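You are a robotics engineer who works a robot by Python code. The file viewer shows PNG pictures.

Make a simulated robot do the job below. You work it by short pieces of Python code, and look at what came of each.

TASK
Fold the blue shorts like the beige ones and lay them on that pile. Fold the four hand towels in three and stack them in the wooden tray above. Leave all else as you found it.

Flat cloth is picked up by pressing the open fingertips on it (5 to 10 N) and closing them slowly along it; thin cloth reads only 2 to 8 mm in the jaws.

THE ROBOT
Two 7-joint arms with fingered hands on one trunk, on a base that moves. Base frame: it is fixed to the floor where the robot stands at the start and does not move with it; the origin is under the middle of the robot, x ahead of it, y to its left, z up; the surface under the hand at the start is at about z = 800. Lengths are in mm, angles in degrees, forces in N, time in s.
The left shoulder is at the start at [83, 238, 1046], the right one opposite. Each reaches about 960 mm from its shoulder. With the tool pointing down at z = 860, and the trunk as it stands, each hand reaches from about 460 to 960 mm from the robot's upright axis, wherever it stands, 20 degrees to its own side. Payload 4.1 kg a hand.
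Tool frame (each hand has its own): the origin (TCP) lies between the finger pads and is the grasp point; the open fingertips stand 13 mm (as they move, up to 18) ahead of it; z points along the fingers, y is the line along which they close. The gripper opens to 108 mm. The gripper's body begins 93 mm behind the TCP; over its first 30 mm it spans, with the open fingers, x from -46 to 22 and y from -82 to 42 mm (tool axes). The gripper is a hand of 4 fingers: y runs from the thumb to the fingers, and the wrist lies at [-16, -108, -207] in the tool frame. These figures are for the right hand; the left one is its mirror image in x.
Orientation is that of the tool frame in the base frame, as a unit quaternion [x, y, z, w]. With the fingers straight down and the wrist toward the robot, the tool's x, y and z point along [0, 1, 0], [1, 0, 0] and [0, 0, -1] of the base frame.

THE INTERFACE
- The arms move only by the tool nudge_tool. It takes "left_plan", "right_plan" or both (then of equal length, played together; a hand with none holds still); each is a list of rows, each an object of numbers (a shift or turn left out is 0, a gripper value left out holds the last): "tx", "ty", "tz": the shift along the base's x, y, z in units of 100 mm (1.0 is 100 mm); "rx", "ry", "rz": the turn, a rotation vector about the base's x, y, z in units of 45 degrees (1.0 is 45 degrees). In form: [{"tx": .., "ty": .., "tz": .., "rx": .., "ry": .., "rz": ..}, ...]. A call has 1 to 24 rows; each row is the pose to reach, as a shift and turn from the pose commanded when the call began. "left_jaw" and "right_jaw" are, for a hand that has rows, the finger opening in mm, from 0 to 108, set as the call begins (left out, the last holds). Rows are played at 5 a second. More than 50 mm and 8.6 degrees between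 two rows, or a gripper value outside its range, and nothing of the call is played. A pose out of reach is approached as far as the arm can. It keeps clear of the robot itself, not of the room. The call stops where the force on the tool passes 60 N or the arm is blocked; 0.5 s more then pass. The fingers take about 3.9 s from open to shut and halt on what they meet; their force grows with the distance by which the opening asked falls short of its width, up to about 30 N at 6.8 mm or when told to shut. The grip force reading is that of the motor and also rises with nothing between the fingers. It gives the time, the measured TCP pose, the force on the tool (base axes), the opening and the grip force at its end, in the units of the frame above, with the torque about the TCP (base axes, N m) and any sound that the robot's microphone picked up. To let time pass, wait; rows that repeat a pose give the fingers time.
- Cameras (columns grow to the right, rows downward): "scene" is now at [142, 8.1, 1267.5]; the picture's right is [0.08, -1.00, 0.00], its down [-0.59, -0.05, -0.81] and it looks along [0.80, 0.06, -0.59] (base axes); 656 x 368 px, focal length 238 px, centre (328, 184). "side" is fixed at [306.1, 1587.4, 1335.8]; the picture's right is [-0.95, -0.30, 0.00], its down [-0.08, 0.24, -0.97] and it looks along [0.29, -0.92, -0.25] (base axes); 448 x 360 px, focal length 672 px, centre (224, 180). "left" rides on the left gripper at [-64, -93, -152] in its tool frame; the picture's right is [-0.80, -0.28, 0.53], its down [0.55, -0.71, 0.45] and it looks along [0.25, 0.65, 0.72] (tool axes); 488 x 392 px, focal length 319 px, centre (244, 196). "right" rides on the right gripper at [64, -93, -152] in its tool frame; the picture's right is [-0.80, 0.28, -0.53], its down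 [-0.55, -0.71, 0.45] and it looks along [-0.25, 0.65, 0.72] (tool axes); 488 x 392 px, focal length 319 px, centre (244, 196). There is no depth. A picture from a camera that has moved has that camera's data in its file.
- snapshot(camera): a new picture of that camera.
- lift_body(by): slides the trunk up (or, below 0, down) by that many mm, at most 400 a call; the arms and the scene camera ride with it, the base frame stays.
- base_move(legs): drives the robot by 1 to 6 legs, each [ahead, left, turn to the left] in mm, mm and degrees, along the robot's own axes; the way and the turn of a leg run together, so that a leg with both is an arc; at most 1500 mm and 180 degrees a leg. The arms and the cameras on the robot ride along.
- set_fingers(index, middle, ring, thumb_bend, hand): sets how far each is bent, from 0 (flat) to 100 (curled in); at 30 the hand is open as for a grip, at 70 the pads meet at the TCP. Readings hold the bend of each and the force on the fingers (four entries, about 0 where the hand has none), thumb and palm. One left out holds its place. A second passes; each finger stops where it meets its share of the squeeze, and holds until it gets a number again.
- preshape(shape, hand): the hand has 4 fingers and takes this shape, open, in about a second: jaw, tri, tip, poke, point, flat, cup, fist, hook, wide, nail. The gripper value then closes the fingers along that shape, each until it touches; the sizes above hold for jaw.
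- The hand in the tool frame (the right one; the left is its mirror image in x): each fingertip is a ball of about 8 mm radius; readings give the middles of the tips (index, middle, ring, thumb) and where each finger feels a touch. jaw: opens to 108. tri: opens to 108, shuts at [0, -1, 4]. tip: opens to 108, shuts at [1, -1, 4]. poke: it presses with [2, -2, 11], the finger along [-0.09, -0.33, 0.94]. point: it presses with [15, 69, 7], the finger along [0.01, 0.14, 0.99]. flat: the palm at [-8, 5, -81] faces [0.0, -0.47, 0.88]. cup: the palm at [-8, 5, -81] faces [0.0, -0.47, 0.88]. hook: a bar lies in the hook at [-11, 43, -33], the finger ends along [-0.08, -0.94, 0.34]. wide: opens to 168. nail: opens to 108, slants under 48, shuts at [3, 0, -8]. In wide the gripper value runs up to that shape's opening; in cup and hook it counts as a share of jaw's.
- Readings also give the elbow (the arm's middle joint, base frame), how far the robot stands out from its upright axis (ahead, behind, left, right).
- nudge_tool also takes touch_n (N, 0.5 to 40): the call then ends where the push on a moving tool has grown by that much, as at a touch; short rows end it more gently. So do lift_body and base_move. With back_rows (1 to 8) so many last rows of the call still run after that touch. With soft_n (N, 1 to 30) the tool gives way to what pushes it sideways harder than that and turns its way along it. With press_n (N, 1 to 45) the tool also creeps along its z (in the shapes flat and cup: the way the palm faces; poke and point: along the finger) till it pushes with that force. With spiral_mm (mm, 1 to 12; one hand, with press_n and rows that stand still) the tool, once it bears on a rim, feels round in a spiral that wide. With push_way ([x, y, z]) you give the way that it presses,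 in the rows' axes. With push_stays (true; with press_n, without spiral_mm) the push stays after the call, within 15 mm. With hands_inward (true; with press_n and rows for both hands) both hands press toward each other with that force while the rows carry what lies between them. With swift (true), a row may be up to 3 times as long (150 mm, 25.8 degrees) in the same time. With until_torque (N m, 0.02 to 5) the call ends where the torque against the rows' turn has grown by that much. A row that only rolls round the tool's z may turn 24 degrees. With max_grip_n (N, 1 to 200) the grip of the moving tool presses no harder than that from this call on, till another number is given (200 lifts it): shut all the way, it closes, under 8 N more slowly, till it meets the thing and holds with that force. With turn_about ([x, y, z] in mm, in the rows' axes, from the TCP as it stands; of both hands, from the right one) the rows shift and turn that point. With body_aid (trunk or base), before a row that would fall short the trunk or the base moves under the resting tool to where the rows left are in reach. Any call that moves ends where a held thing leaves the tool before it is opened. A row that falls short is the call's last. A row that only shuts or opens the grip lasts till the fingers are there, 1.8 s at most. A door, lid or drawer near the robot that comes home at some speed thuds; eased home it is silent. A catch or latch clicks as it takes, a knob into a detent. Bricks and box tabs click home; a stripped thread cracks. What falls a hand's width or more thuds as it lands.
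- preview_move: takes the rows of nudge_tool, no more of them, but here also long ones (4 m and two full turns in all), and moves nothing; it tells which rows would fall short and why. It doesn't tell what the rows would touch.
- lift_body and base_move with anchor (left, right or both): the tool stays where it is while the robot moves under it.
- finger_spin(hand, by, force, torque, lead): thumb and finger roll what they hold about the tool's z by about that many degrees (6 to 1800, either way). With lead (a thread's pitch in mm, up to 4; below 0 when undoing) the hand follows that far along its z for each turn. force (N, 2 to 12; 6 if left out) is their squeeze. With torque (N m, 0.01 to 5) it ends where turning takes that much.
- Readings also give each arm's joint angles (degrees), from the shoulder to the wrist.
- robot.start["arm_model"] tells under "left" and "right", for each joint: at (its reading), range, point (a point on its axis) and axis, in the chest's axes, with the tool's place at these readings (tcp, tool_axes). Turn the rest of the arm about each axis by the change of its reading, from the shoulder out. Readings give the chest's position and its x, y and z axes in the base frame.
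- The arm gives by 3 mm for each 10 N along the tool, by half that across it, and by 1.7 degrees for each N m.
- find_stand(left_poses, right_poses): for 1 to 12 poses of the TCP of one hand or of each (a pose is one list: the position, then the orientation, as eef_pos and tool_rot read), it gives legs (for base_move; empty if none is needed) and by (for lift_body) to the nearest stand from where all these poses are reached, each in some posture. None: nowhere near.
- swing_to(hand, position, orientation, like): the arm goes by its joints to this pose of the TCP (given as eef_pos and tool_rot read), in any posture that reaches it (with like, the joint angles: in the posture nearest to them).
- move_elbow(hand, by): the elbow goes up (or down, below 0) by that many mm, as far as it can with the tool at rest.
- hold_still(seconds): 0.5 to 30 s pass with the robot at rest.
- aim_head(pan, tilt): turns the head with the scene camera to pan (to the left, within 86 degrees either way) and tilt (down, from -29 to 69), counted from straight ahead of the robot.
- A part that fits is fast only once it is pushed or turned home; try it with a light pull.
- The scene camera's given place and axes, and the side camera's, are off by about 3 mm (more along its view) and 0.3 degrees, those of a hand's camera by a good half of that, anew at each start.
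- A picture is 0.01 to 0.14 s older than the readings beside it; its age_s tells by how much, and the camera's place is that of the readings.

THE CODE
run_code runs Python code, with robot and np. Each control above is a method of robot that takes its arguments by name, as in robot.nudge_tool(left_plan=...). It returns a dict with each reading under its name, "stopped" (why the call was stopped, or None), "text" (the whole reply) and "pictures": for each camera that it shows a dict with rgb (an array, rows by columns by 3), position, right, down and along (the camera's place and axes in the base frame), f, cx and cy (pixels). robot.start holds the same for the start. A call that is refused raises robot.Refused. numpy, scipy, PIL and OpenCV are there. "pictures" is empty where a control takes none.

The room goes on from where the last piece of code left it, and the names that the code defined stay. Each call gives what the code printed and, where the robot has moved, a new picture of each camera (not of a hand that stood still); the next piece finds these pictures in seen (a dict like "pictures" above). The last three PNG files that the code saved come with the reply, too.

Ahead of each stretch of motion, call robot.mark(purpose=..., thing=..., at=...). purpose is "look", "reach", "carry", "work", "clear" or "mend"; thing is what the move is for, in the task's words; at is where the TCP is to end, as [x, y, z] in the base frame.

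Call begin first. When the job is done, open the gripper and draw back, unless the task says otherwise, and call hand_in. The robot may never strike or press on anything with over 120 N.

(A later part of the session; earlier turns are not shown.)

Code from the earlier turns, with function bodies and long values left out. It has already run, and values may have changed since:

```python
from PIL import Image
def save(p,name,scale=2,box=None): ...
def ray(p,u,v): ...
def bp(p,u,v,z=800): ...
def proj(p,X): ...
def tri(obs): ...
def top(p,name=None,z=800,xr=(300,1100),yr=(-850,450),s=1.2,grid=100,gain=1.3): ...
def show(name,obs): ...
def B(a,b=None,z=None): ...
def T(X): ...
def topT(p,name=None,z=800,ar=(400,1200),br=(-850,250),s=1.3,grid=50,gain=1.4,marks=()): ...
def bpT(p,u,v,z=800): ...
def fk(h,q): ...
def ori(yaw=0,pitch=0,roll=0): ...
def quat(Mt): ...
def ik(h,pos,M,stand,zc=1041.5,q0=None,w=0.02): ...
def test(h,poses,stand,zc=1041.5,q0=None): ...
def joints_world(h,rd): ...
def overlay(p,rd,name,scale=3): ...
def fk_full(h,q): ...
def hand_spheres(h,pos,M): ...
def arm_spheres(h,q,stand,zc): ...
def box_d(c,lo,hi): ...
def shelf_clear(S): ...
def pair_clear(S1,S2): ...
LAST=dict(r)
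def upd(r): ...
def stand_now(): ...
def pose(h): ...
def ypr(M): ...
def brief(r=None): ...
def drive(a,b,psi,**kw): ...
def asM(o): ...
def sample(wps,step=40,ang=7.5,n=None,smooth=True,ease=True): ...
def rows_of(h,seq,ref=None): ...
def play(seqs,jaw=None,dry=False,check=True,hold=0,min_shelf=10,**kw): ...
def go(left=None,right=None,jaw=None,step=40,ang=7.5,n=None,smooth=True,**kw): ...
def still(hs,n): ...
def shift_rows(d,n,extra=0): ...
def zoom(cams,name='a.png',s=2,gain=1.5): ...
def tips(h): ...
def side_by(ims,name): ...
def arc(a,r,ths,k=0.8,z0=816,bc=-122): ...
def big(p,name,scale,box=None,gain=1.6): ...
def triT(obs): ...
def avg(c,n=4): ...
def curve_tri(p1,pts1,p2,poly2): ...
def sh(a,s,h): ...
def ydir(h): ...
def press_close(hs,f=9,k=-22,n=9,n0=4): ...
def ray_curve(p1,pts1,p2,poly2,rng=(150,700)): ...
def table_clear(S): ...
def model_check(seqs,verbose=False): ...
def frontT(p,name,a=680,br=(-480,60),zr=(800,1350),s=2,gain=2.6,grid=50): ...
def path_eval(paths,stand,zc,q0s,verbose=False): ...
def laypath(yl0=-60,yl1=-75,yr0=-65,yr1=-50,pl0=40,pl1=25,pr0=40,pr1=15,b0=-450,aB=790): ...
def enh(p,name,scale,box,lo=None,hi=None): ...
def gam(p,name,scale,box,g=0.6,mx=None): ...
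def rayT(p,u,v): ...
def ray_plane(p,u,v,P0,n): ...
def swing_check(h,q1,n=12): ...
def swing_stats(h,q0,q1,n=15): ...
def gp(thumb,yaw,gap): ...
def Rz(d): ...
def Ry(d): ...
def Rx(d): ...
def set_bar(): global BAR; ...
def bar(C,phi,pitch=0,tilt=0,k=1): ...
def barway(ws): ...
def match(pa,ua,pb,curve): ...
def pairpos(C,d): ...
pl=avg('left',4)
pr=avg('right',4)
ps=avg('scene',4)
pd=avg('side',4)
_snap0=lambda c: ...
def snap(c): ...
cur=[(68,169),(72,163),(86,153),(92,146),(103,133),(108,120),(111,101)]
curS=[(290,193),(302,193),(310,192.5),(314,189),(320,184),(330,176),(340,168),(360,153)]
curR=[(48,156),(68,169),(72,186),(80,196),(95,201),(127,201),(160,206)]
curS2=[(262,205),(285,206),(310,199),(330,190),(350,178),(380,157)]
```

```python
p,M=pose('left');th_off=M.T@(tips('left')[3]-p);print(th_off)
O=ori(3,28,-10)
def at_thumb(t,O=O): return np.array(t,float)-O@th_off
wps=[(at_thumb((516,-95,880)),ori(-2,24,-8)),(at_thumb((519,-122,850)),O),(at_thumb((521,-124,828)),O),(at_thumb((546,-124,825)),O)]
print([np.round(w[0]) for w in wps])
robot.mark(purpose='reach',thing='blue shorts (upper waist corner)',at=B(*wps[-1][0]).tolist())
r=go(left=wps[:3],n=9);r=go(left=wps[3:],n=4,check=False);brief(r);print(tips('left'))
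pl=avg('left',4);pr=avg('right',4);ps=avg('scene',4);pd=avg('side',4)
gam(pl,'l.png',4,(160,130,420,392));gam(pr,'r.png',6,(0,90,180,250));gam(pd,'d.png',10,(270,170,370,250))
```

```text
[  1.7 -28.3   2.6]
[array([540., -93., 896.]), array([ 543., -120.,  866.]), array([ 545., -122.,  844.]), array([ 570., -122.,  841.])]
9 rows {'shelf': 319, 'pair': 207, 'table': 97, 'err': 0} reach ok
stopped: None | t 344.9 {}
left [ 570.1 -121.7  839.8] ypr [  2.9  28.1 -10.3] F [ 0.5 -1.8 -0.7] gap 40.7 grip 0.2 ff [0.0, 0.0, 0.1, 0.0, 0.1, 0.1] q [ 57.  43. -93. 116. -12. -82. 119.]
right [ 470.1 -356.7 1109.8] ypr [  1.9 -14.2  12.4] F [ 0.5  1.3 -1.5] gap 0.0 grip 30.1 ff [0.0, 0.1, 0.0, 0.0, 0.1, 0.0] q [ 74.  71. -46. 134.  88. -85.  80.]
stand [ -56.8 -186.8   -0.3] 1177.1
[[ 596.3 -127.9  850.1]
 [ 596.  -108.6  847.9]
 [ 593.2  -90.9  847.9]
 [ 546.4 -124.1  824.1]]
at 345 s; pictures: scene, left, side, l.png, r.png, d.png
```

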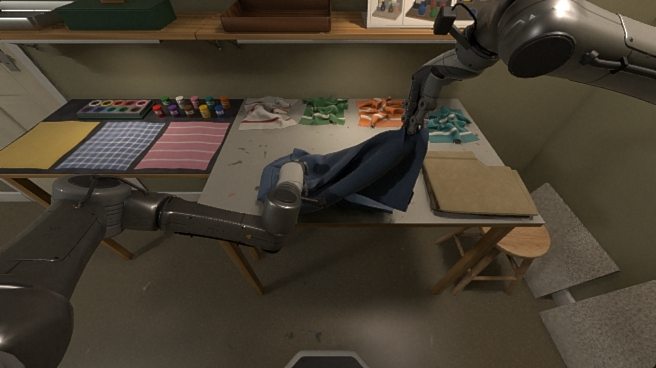

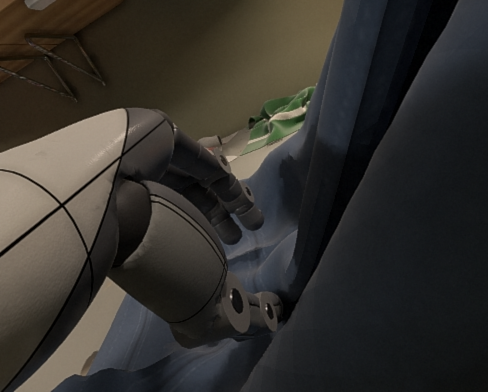

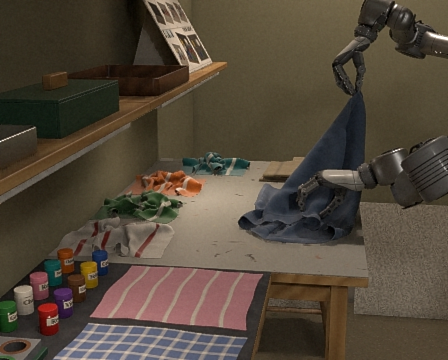

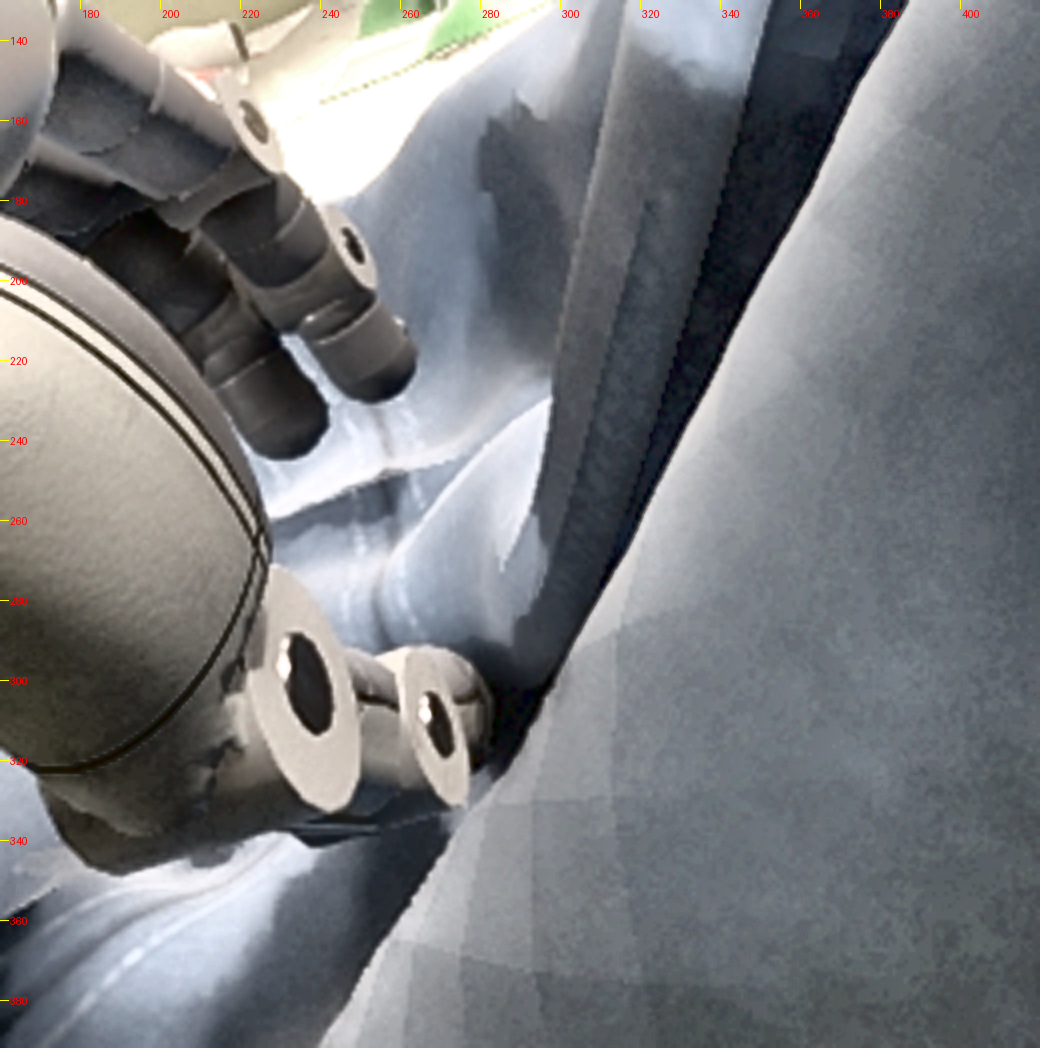

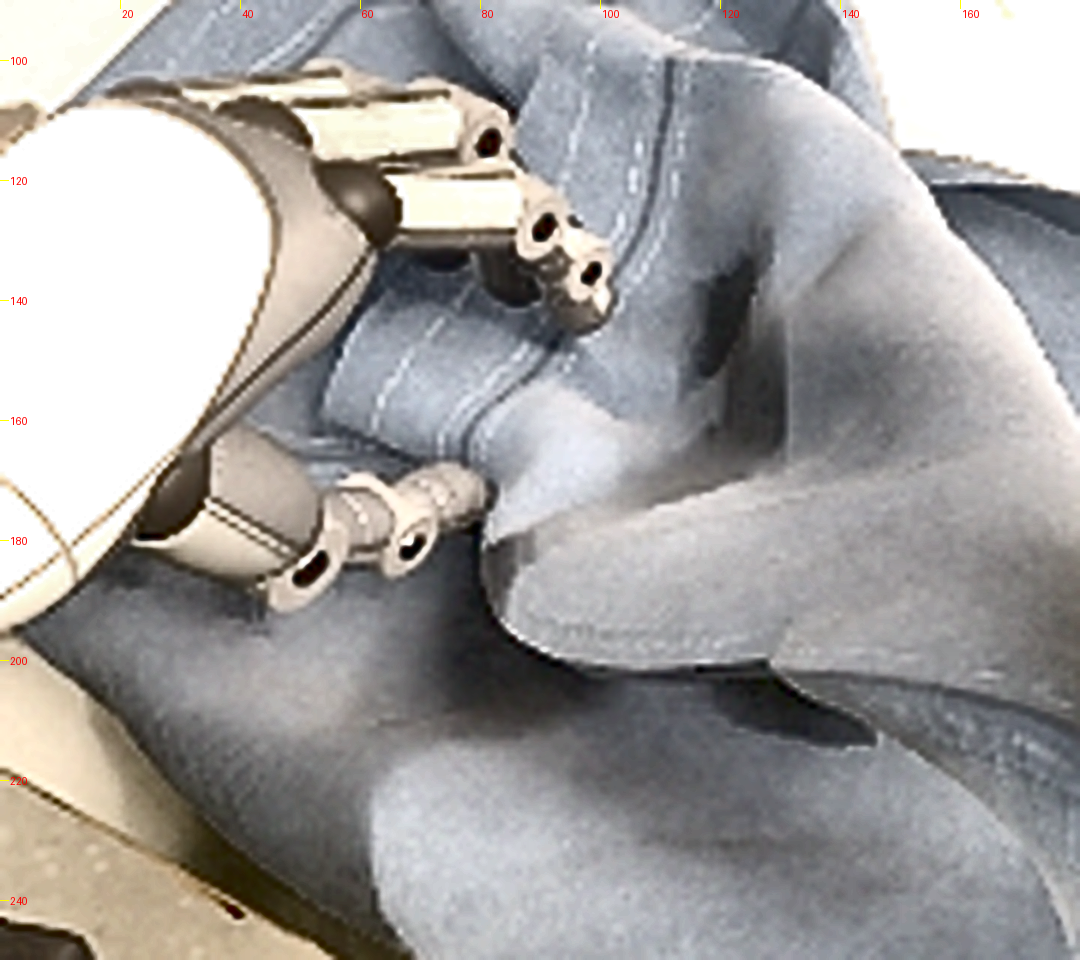

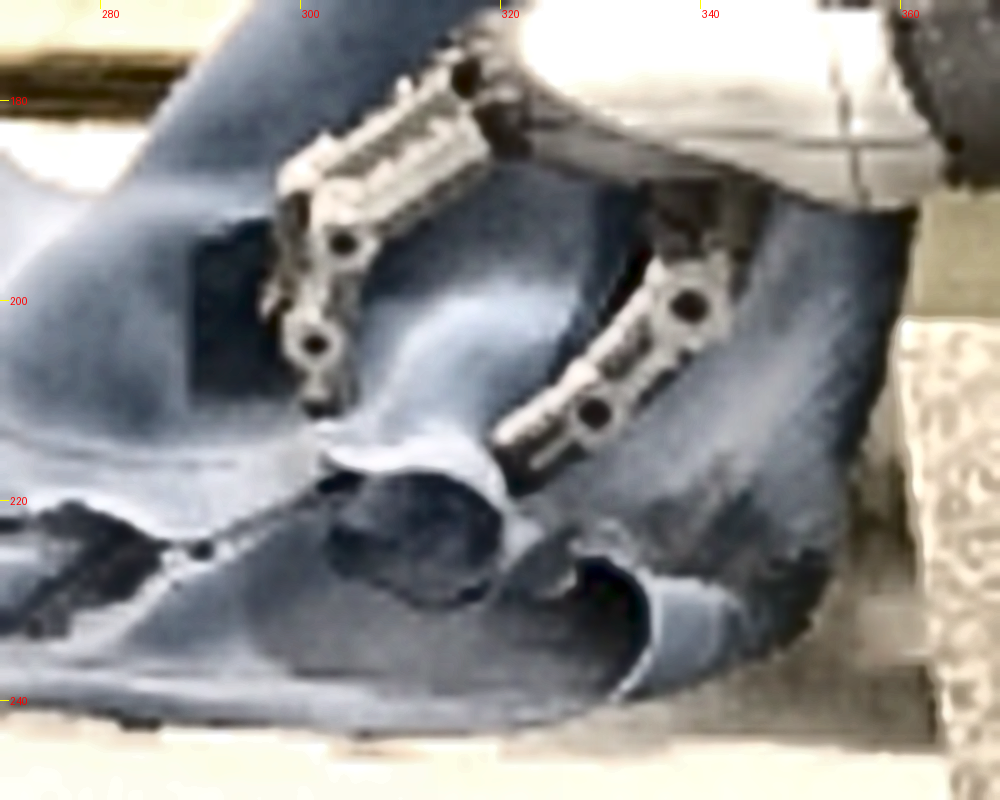

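```python
O2=ori(3,8,-6)
r=go(left=[(at_thumb((546,-118,823),O2),O2)],n=4);print(tips('left'))
r=upd(robot.nudge_tool(left_plan=shift_rows(ydir('left')*-6,8,1),left_jaw=0));brief(r);print(r['left_fingertips'])
t=np.array(r['left_fingertips']);print(np.linalg.norm(t[:3]-t[3],axis=1))
pl=avg('left',3);pr=avg('right',3);pd=avg('side',3)
gam(pl,'l.png',4,(160,130,420,392));gam(pr,'r.png',6,(0,90,180,250));gam(pd,'d.png',10,(270,170,370,250))
```

```text
4 rows {'shelf': 340, 'pair': 191, 'table': 106, 'err': 0} reach ok
[[ 601.4 -125.2  830.4]
 [ 601.3 -105.8  829.4]
 [ 599.6  -88.1  831.1]
 [ 545.9 -118.2  823.3]]
stopped: None | t 351.1 {}
left [ 567.8 -118.1  829.8] ypr [ 3.3  8.1 -5.9] F [ 1.9 -1.2  0.9] gap 0.0 grip 30.0 ff [0.0, 0.1, 0.1, 0.0, 0.0, 0.0] q [ 63.  45. -89. 117.  17. -76. 108.]
right [ 470.  -356.8 1109.8] ypr [  1.9 -14.2  12.4] F [ 0.3  1.4 -1.6] gap 0.0 grip 29.9 ff [0.0, 0.0, 0.0, 0.1, 0.0, 0.1] q [ 74.  71. -46. 134.  88. -85.  80.]
stand [ -56.8 -186.8   -0.3] 1176.3
[[-9.0, 3.2, 3.9], [7.0, 4.4, 6.8], [28.6, 0.7, -0.3], [0.5, -10.8, 4.3]]
[16.9 16.7 30.7]
at 351 s; pictures: scene, left, side, l.png, r.png, d.png
```

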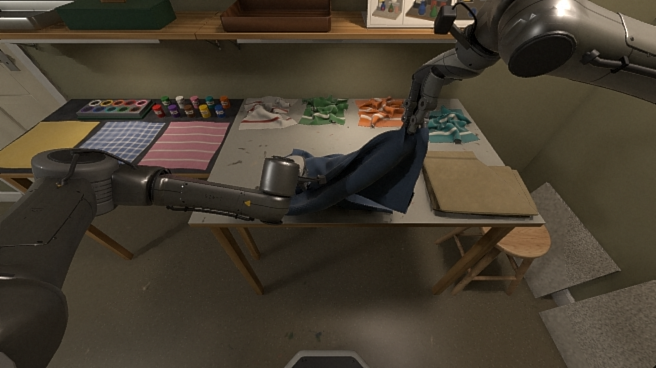

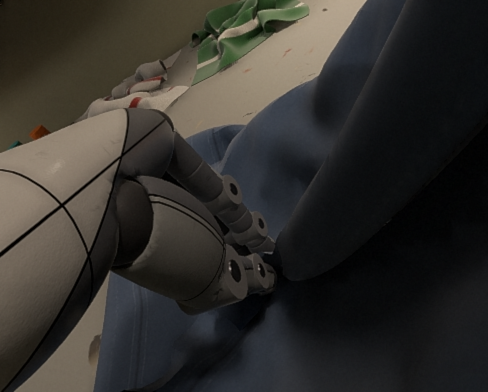

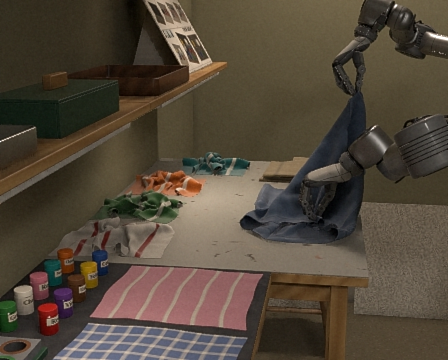

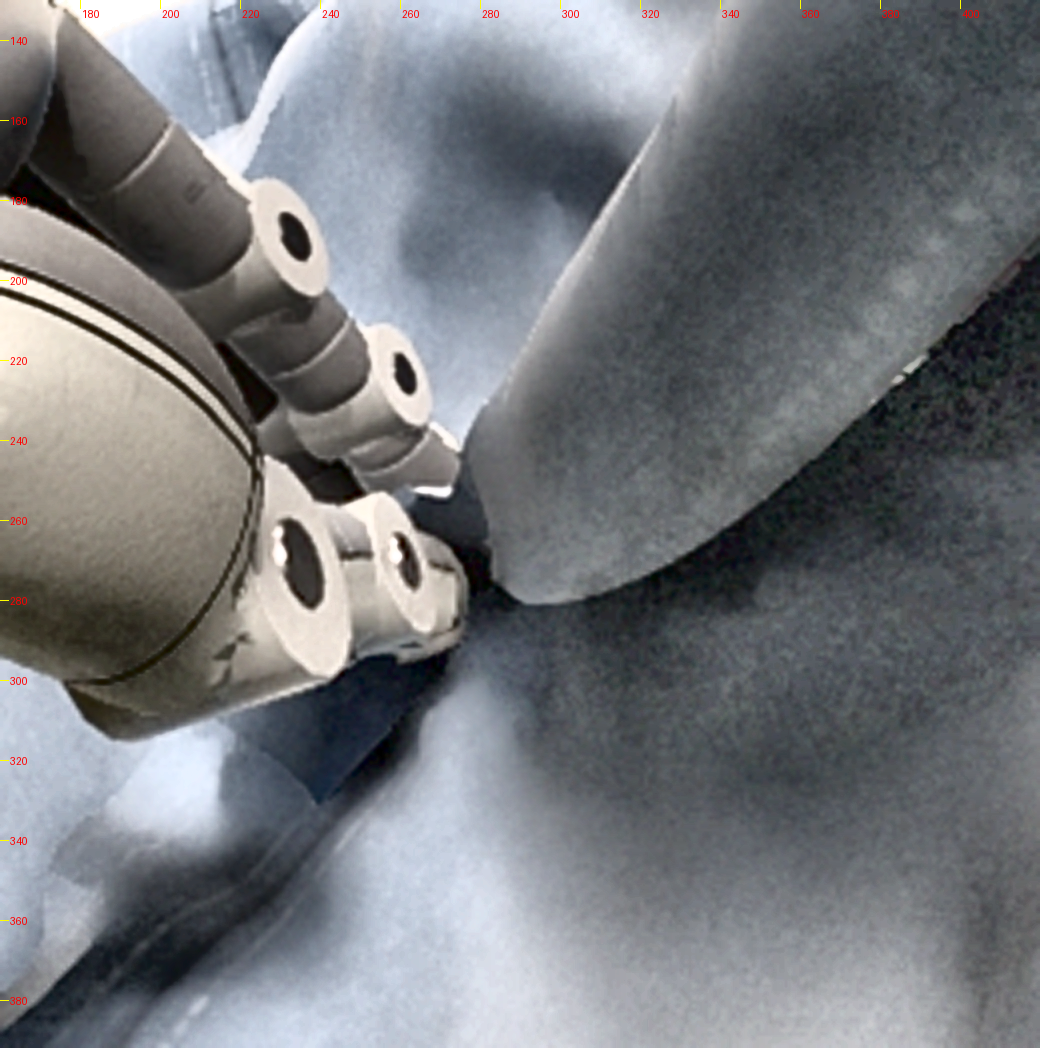

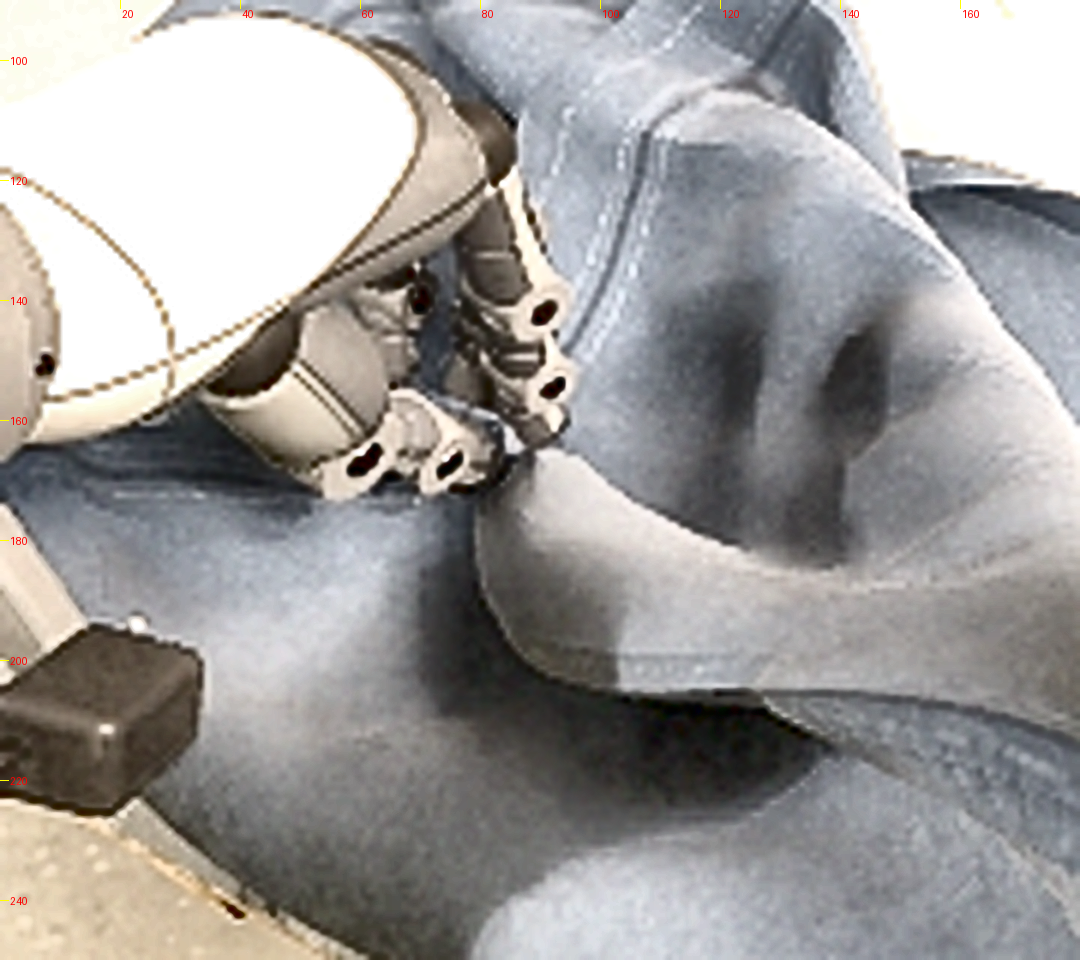

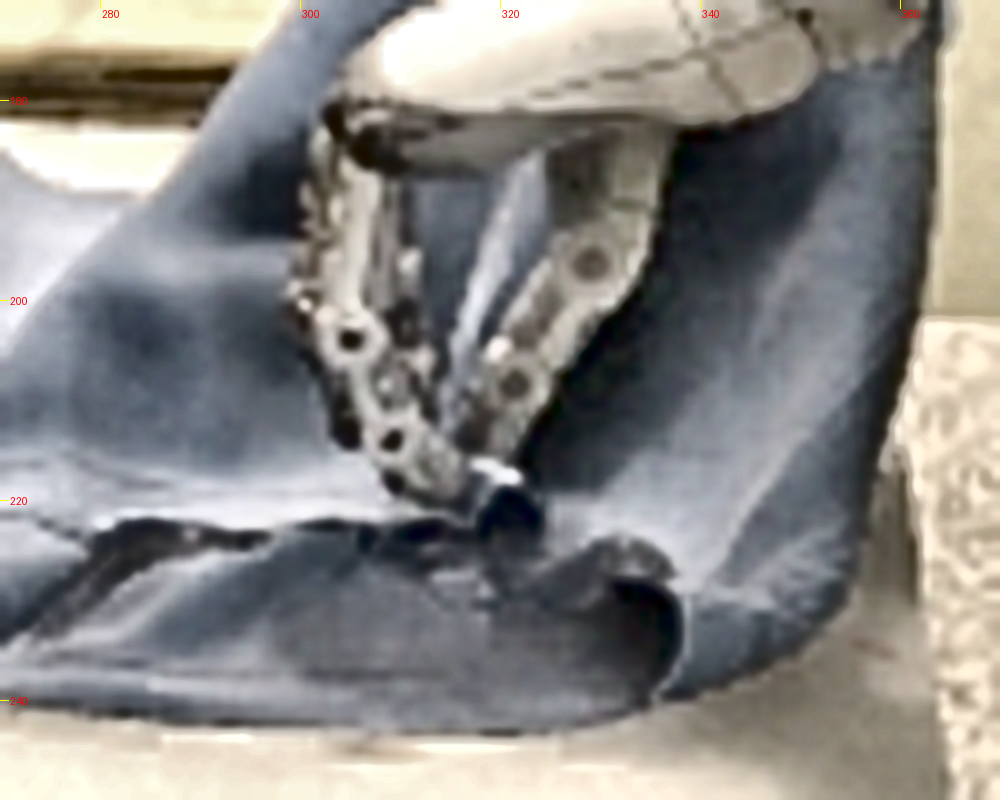

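```python
robot.mark(purpose='work',thing='blue shorts (raise the upper half by both corners)',at=B(490,10,1020).tolist())
r=go(left=[((560,-108,885),ori(0,6,-8)),((528,-55,965),ori(-4,3,-10)),((490,10,1020),ori(-8,0,-12))],
     right=[((470,-355,1106),None),((470,-352,1100),None),((470,-350,1096),None)],n=12);brief(r)
def hold_sig():
    for h in('left','right'):
        t=np.array(LAST[h+'_fingertips']);print(h,np.round(np.linalg.norm(t[:3]-t[3],axis=1),1),end=' ')
    print()
hold_sig()
pl=avg('left',3);pr=avg('right',3);pd=avg('side',4);ps=avg('scene',4)
gam(ps,'s.png',5,(215,90,455,240));gam(pr,'r.png',3,(0,20,330,350));gam(pd,'d.png',6,(210,80,400,260))
```

```text
12 rows {'shelf': 316, 'pair': 177, 'table': 156, 'err': 0} reach ok
stopped: None | t 353.9 {}
left [ 489.7    9.9 1020.6] ypr [ -8.1  -0.2 -12.4] F [ 1.5 -1.5 -2.5] gap 0.0 grip 29.7 ff [0.0, 0.0, 0.1, 0.0, 0.0, 0.1] q [ 76.  83. -78. 141.  55. -56.  85.]
right [ 470.5 -349.2 1096.1] ypr [  1.9 -14.2  12.4] F [-0.2 -0.5 -1.2] gap 0.0 grip 29.9 ff [0.1, 0.0, 0.1, 0.0, 0.0, 0.0] q [ 73.  70. -48. 134.  85. -84.  81.]
stand [ -56.8 -186.8   -0.3] 1177.9
left [16.4 18.  31.4] right [14.6 16.  30.2]
at 355 s; pictures: scene, right, left, side, s.png, r.png, d.png
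```

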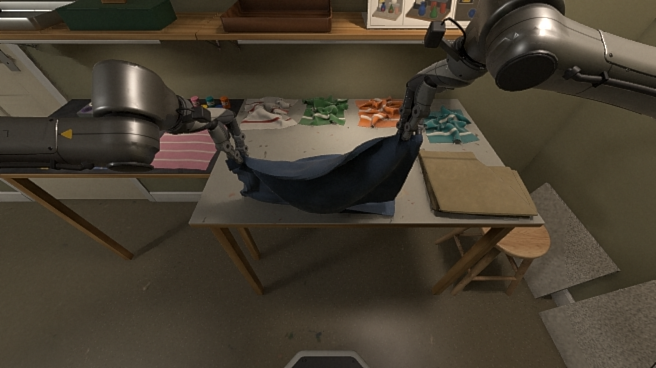

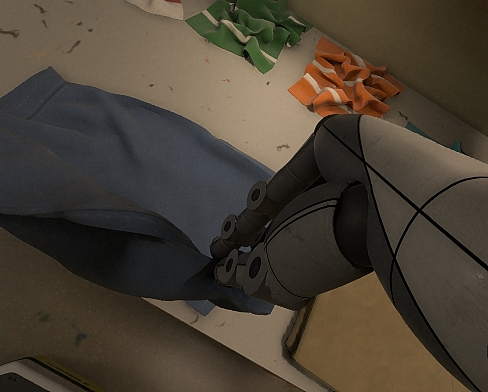

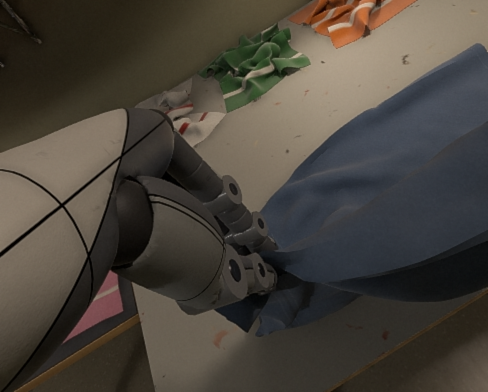

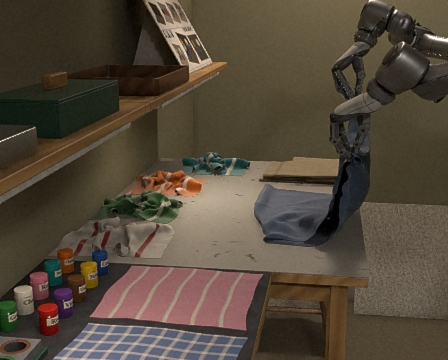

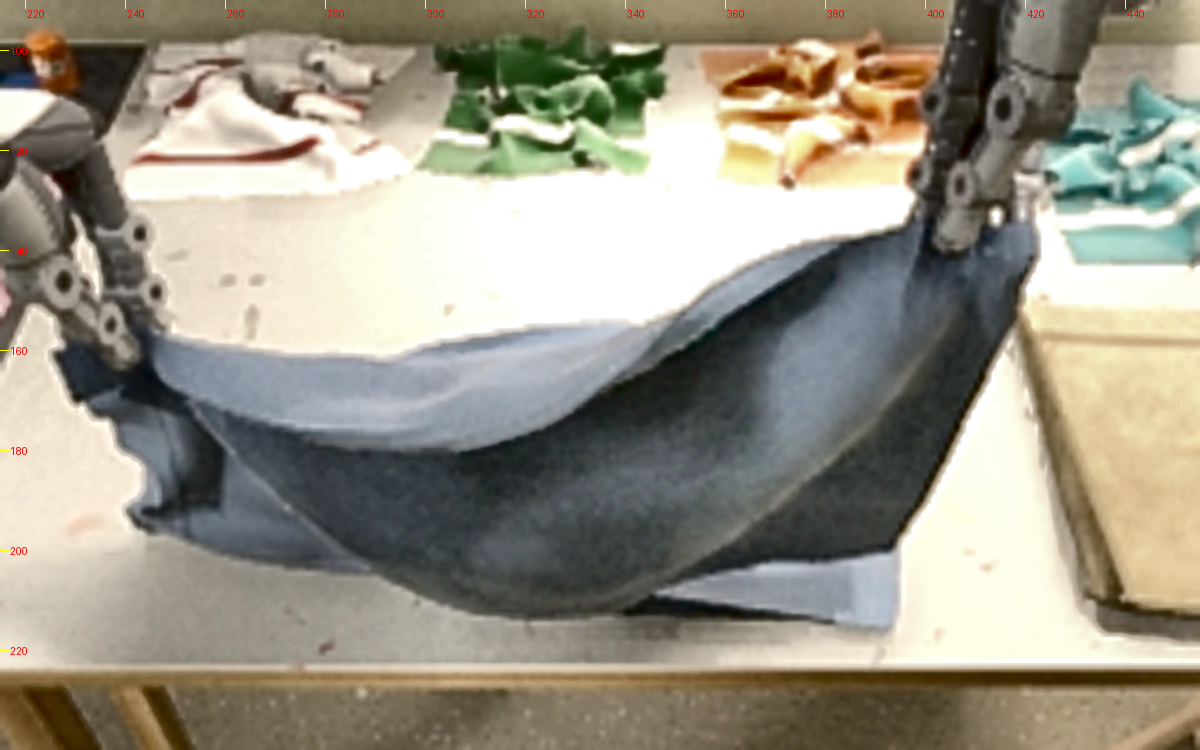

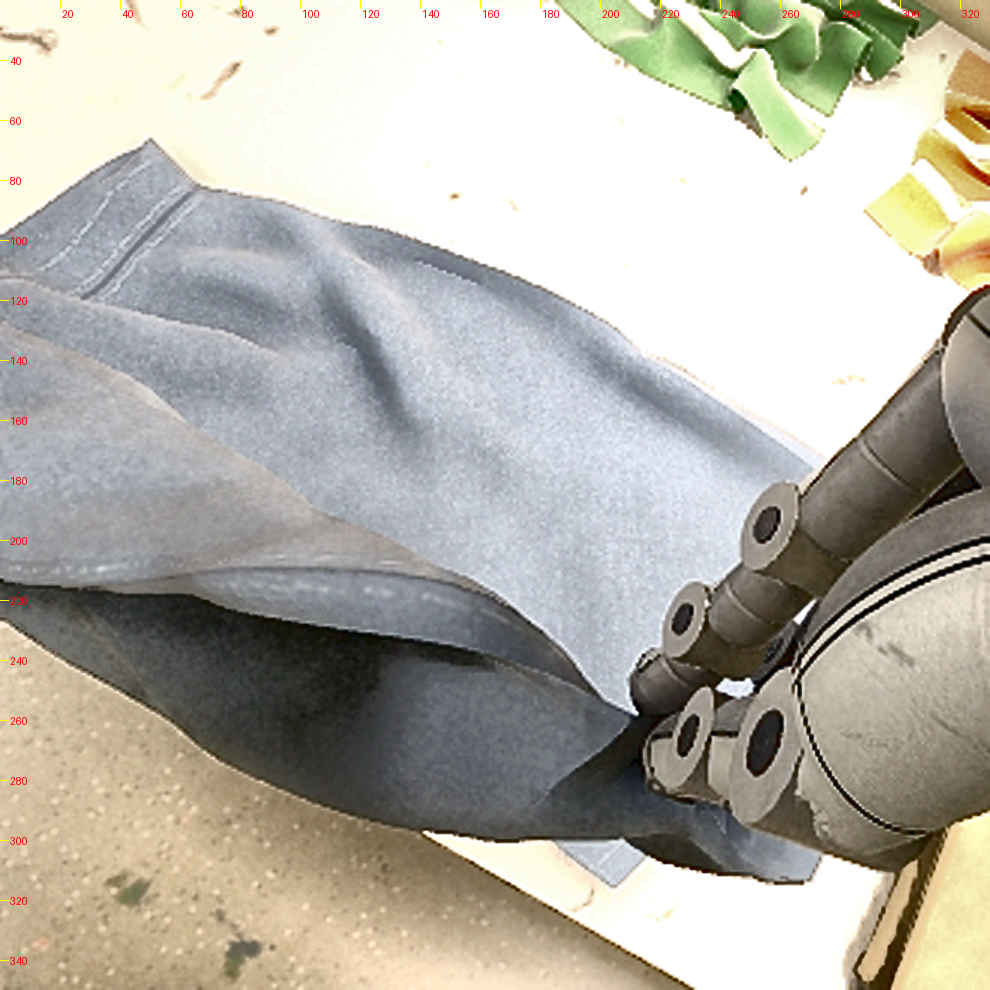

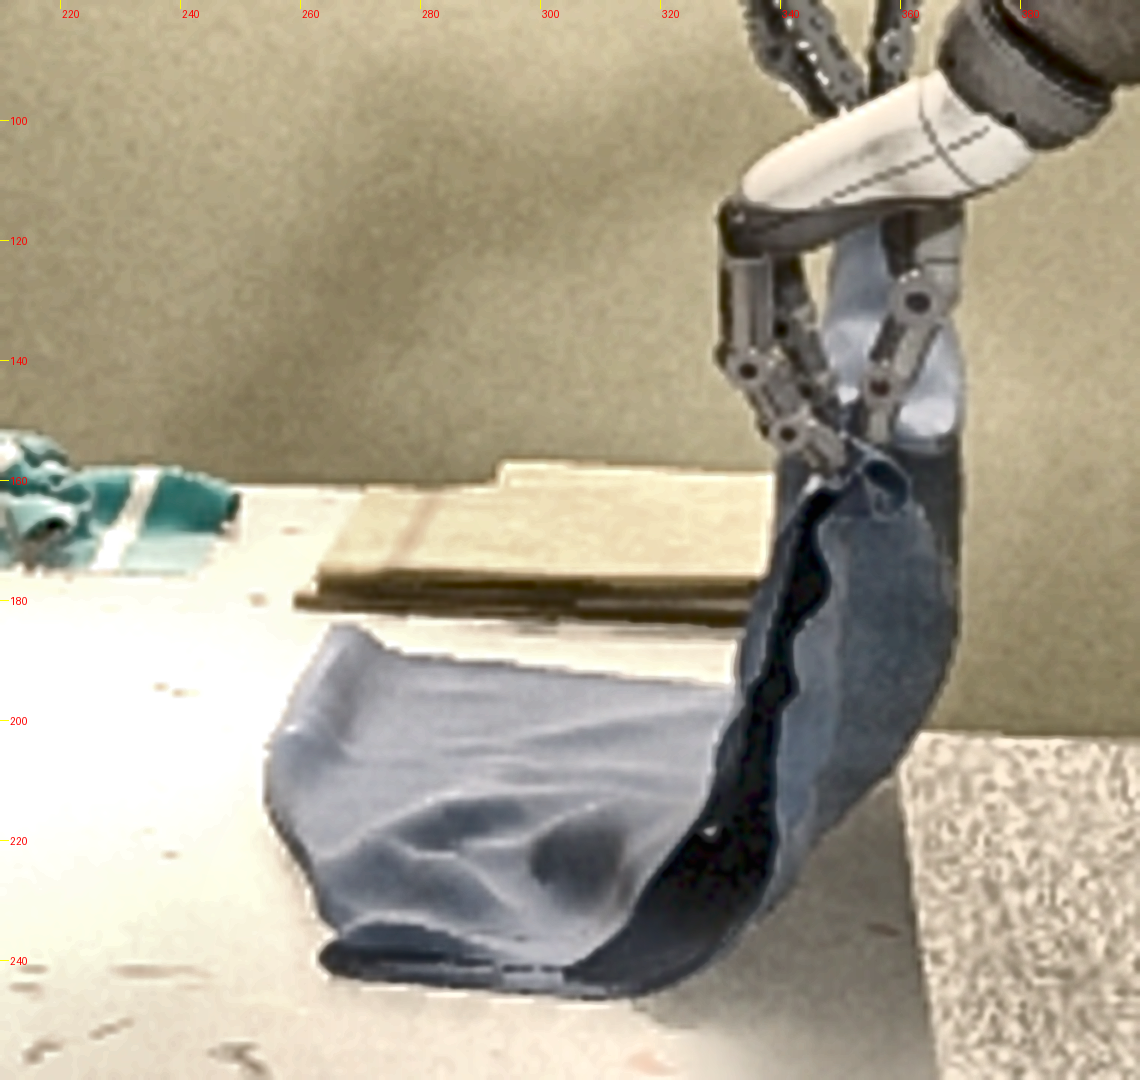

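```python
I1=topT(pr,None,z=806,ar=(430,800),br=(-500,130),s=1.8,gain=1.5);I2=topT(pl,None,z=806,ar=(430,800),br=(-500,130),s=1.8,gain=1.8)
W=Image.new('RGB',(I1.width,I1.height*2));W.paste(I1,(0,0));W.paste(I2,(0,I1.height));W.save('t2.png')
gam(pl,'l.png',3,(180,20,488,392))
print('B waist corner',triT([(pr,50,66.5),(pd,263.5,240)]),'B hem outer',triT([(pl,486,42),(pd,266,184)]),'B inner hem',triT([(pr,204,315),(ps,393,216)]))
```

```text
B waist corner (array([680.9,  35.3, 805.2]), [array([ 0.1, -0.1]), array([0.1, 0.1])]) B hem outer (array([ 719.2, -446.2,  812.5]), [array([-0.3, -0.8]), array([0.3, 0.3])]) B inner hem (array([ 464.9, -379.2,  810.2]), [array([0.2, 0.2]), array([-0.1, -0. ])])
at 355 s; pictures: t2.png, l.png
```

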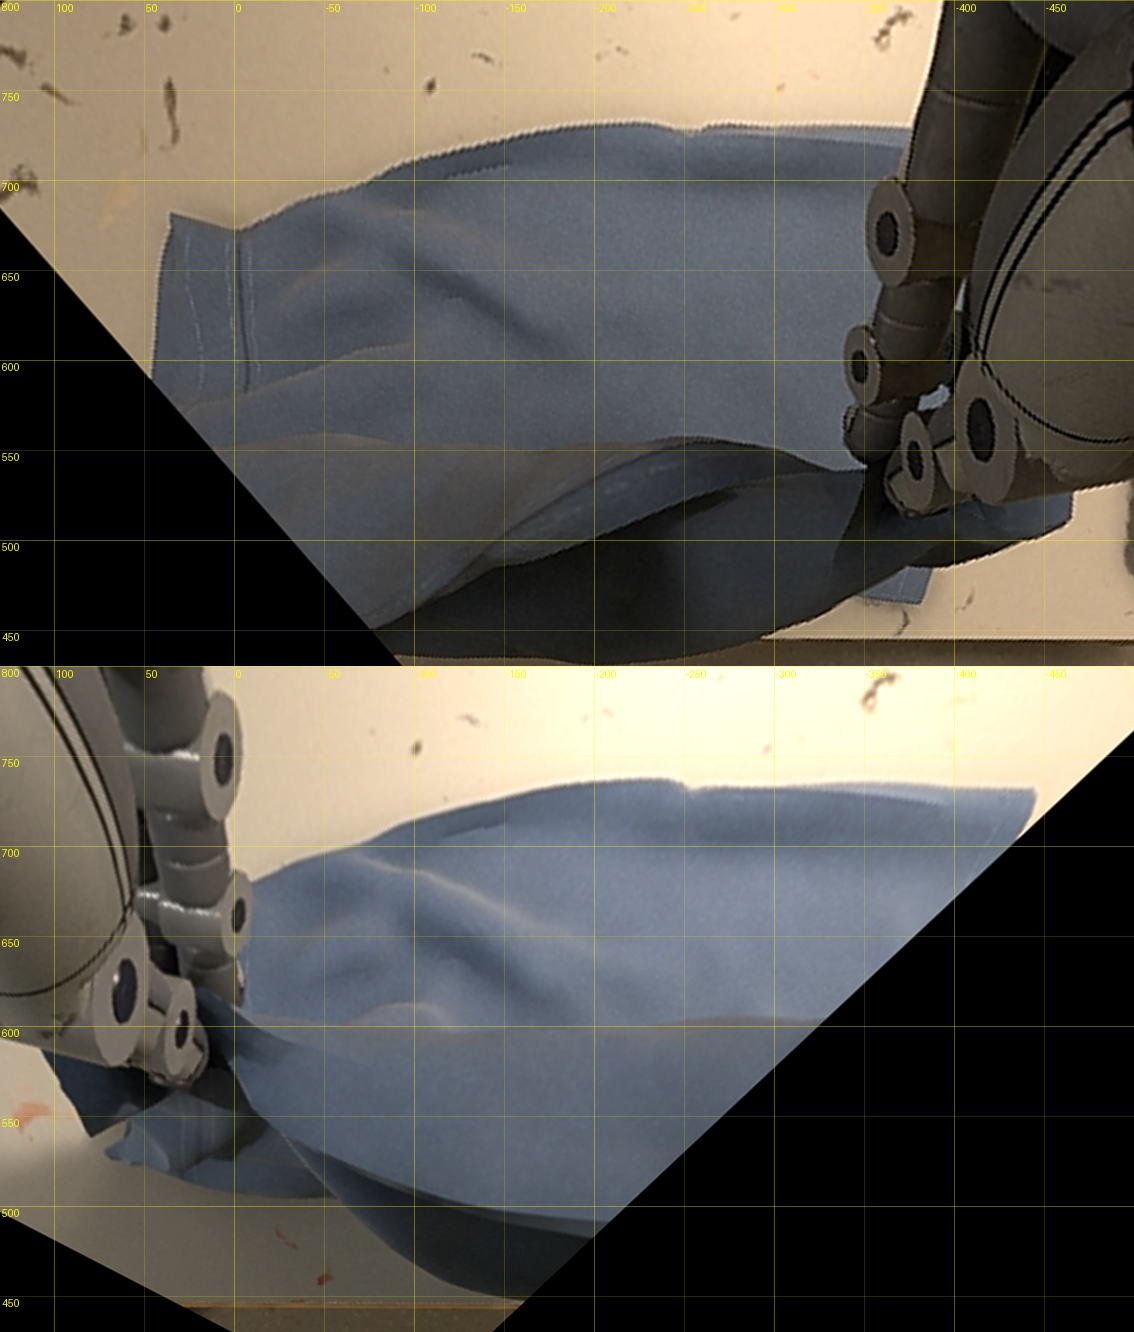

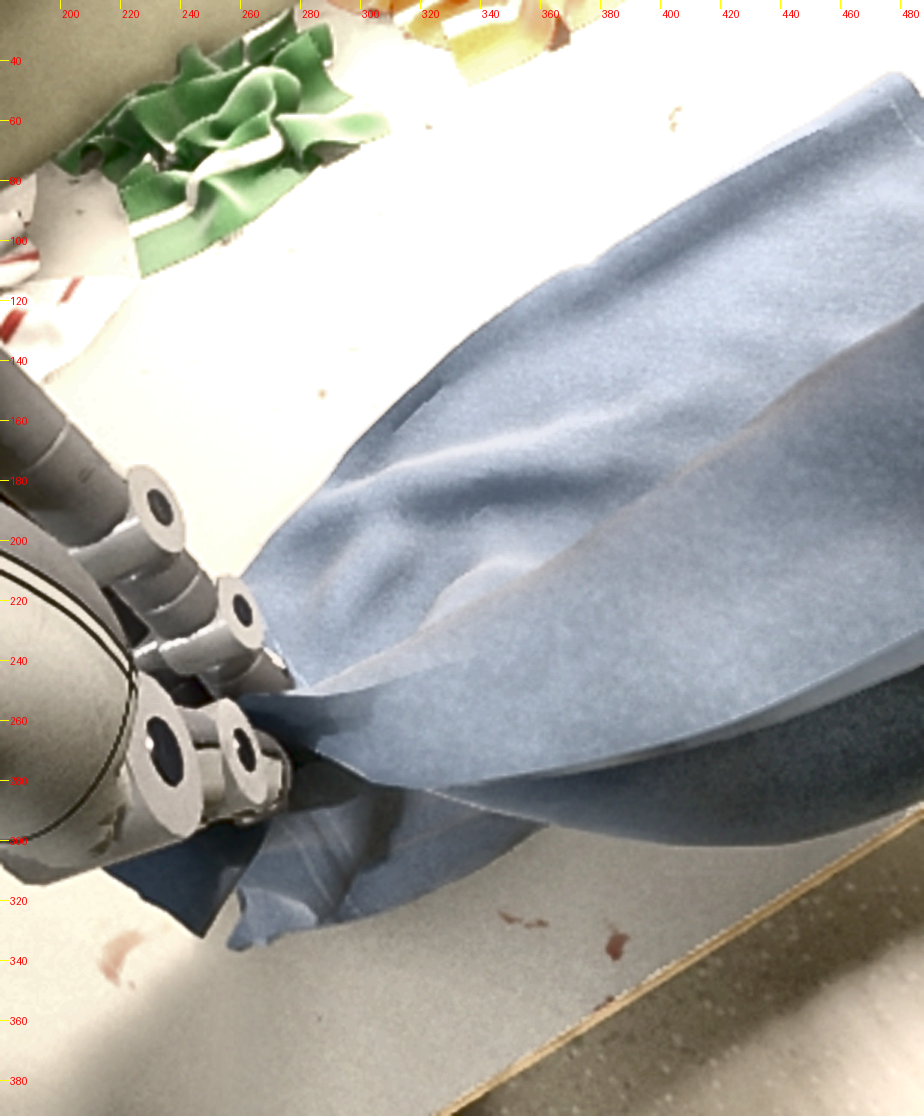

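```python
robot.mark(purpose='work',thing='blue shorts (fold leg on leg)',at=B(668,-8,824).tolist())
r=go(left=[((487,20,990),ori(-4,-5,-12))],right=[((470,-373,1068),ori(3,-14,12))],n=6);brief(r);hold_sig()
print(np.linalg.norm(pose('left')[0]-pose('right')[0]))
pl=avg('left',3);pr=avg('right',3);pd=avg('side',4);ps=avg('scene',4)
gam(ps,'s.png',5,(215,90,455,240));gam(pr,'r.png',3,(0,20,330,350));gam(pd,'d.png',6,(210,80,400,260))
```

```text
6 rows {'shelf': 343, 'pair': 290, 'table': 286, 'err': 0} reach ok
stopped: None | t 356.8 {}
left [487.6  20.7 989.4] ypr [ -4.3  -4.8 -11.6] F [ 1.2 -3.  -0.6] gap 0.0 grip 30.1 ff [0.0, 0.0, 0.1, 0.0, 0.0, 0.1] q [ 74.  82. -79. 139.  56. -58.  86.]
right [ 470.2 -373.5 1067.7] ypr [  3.2 -13.9  11.8] F [ 0.8  2.6 -1.3] gap 0.0 grip 29.9 ff [0.1, 0.0, 0.0, 0.0, 0.0, 0.0] q [ 68.  73. -48. 135.  82. -81.  77.]
stand [ -56.8 -186.8   -0.3] 1177.9
left [16.4 18.  31.4] right [14.6 16.  30.2] 
402.35281781043864
at 357 s; pictures: scene, right, left, side, s.png, r.png, d.png
```

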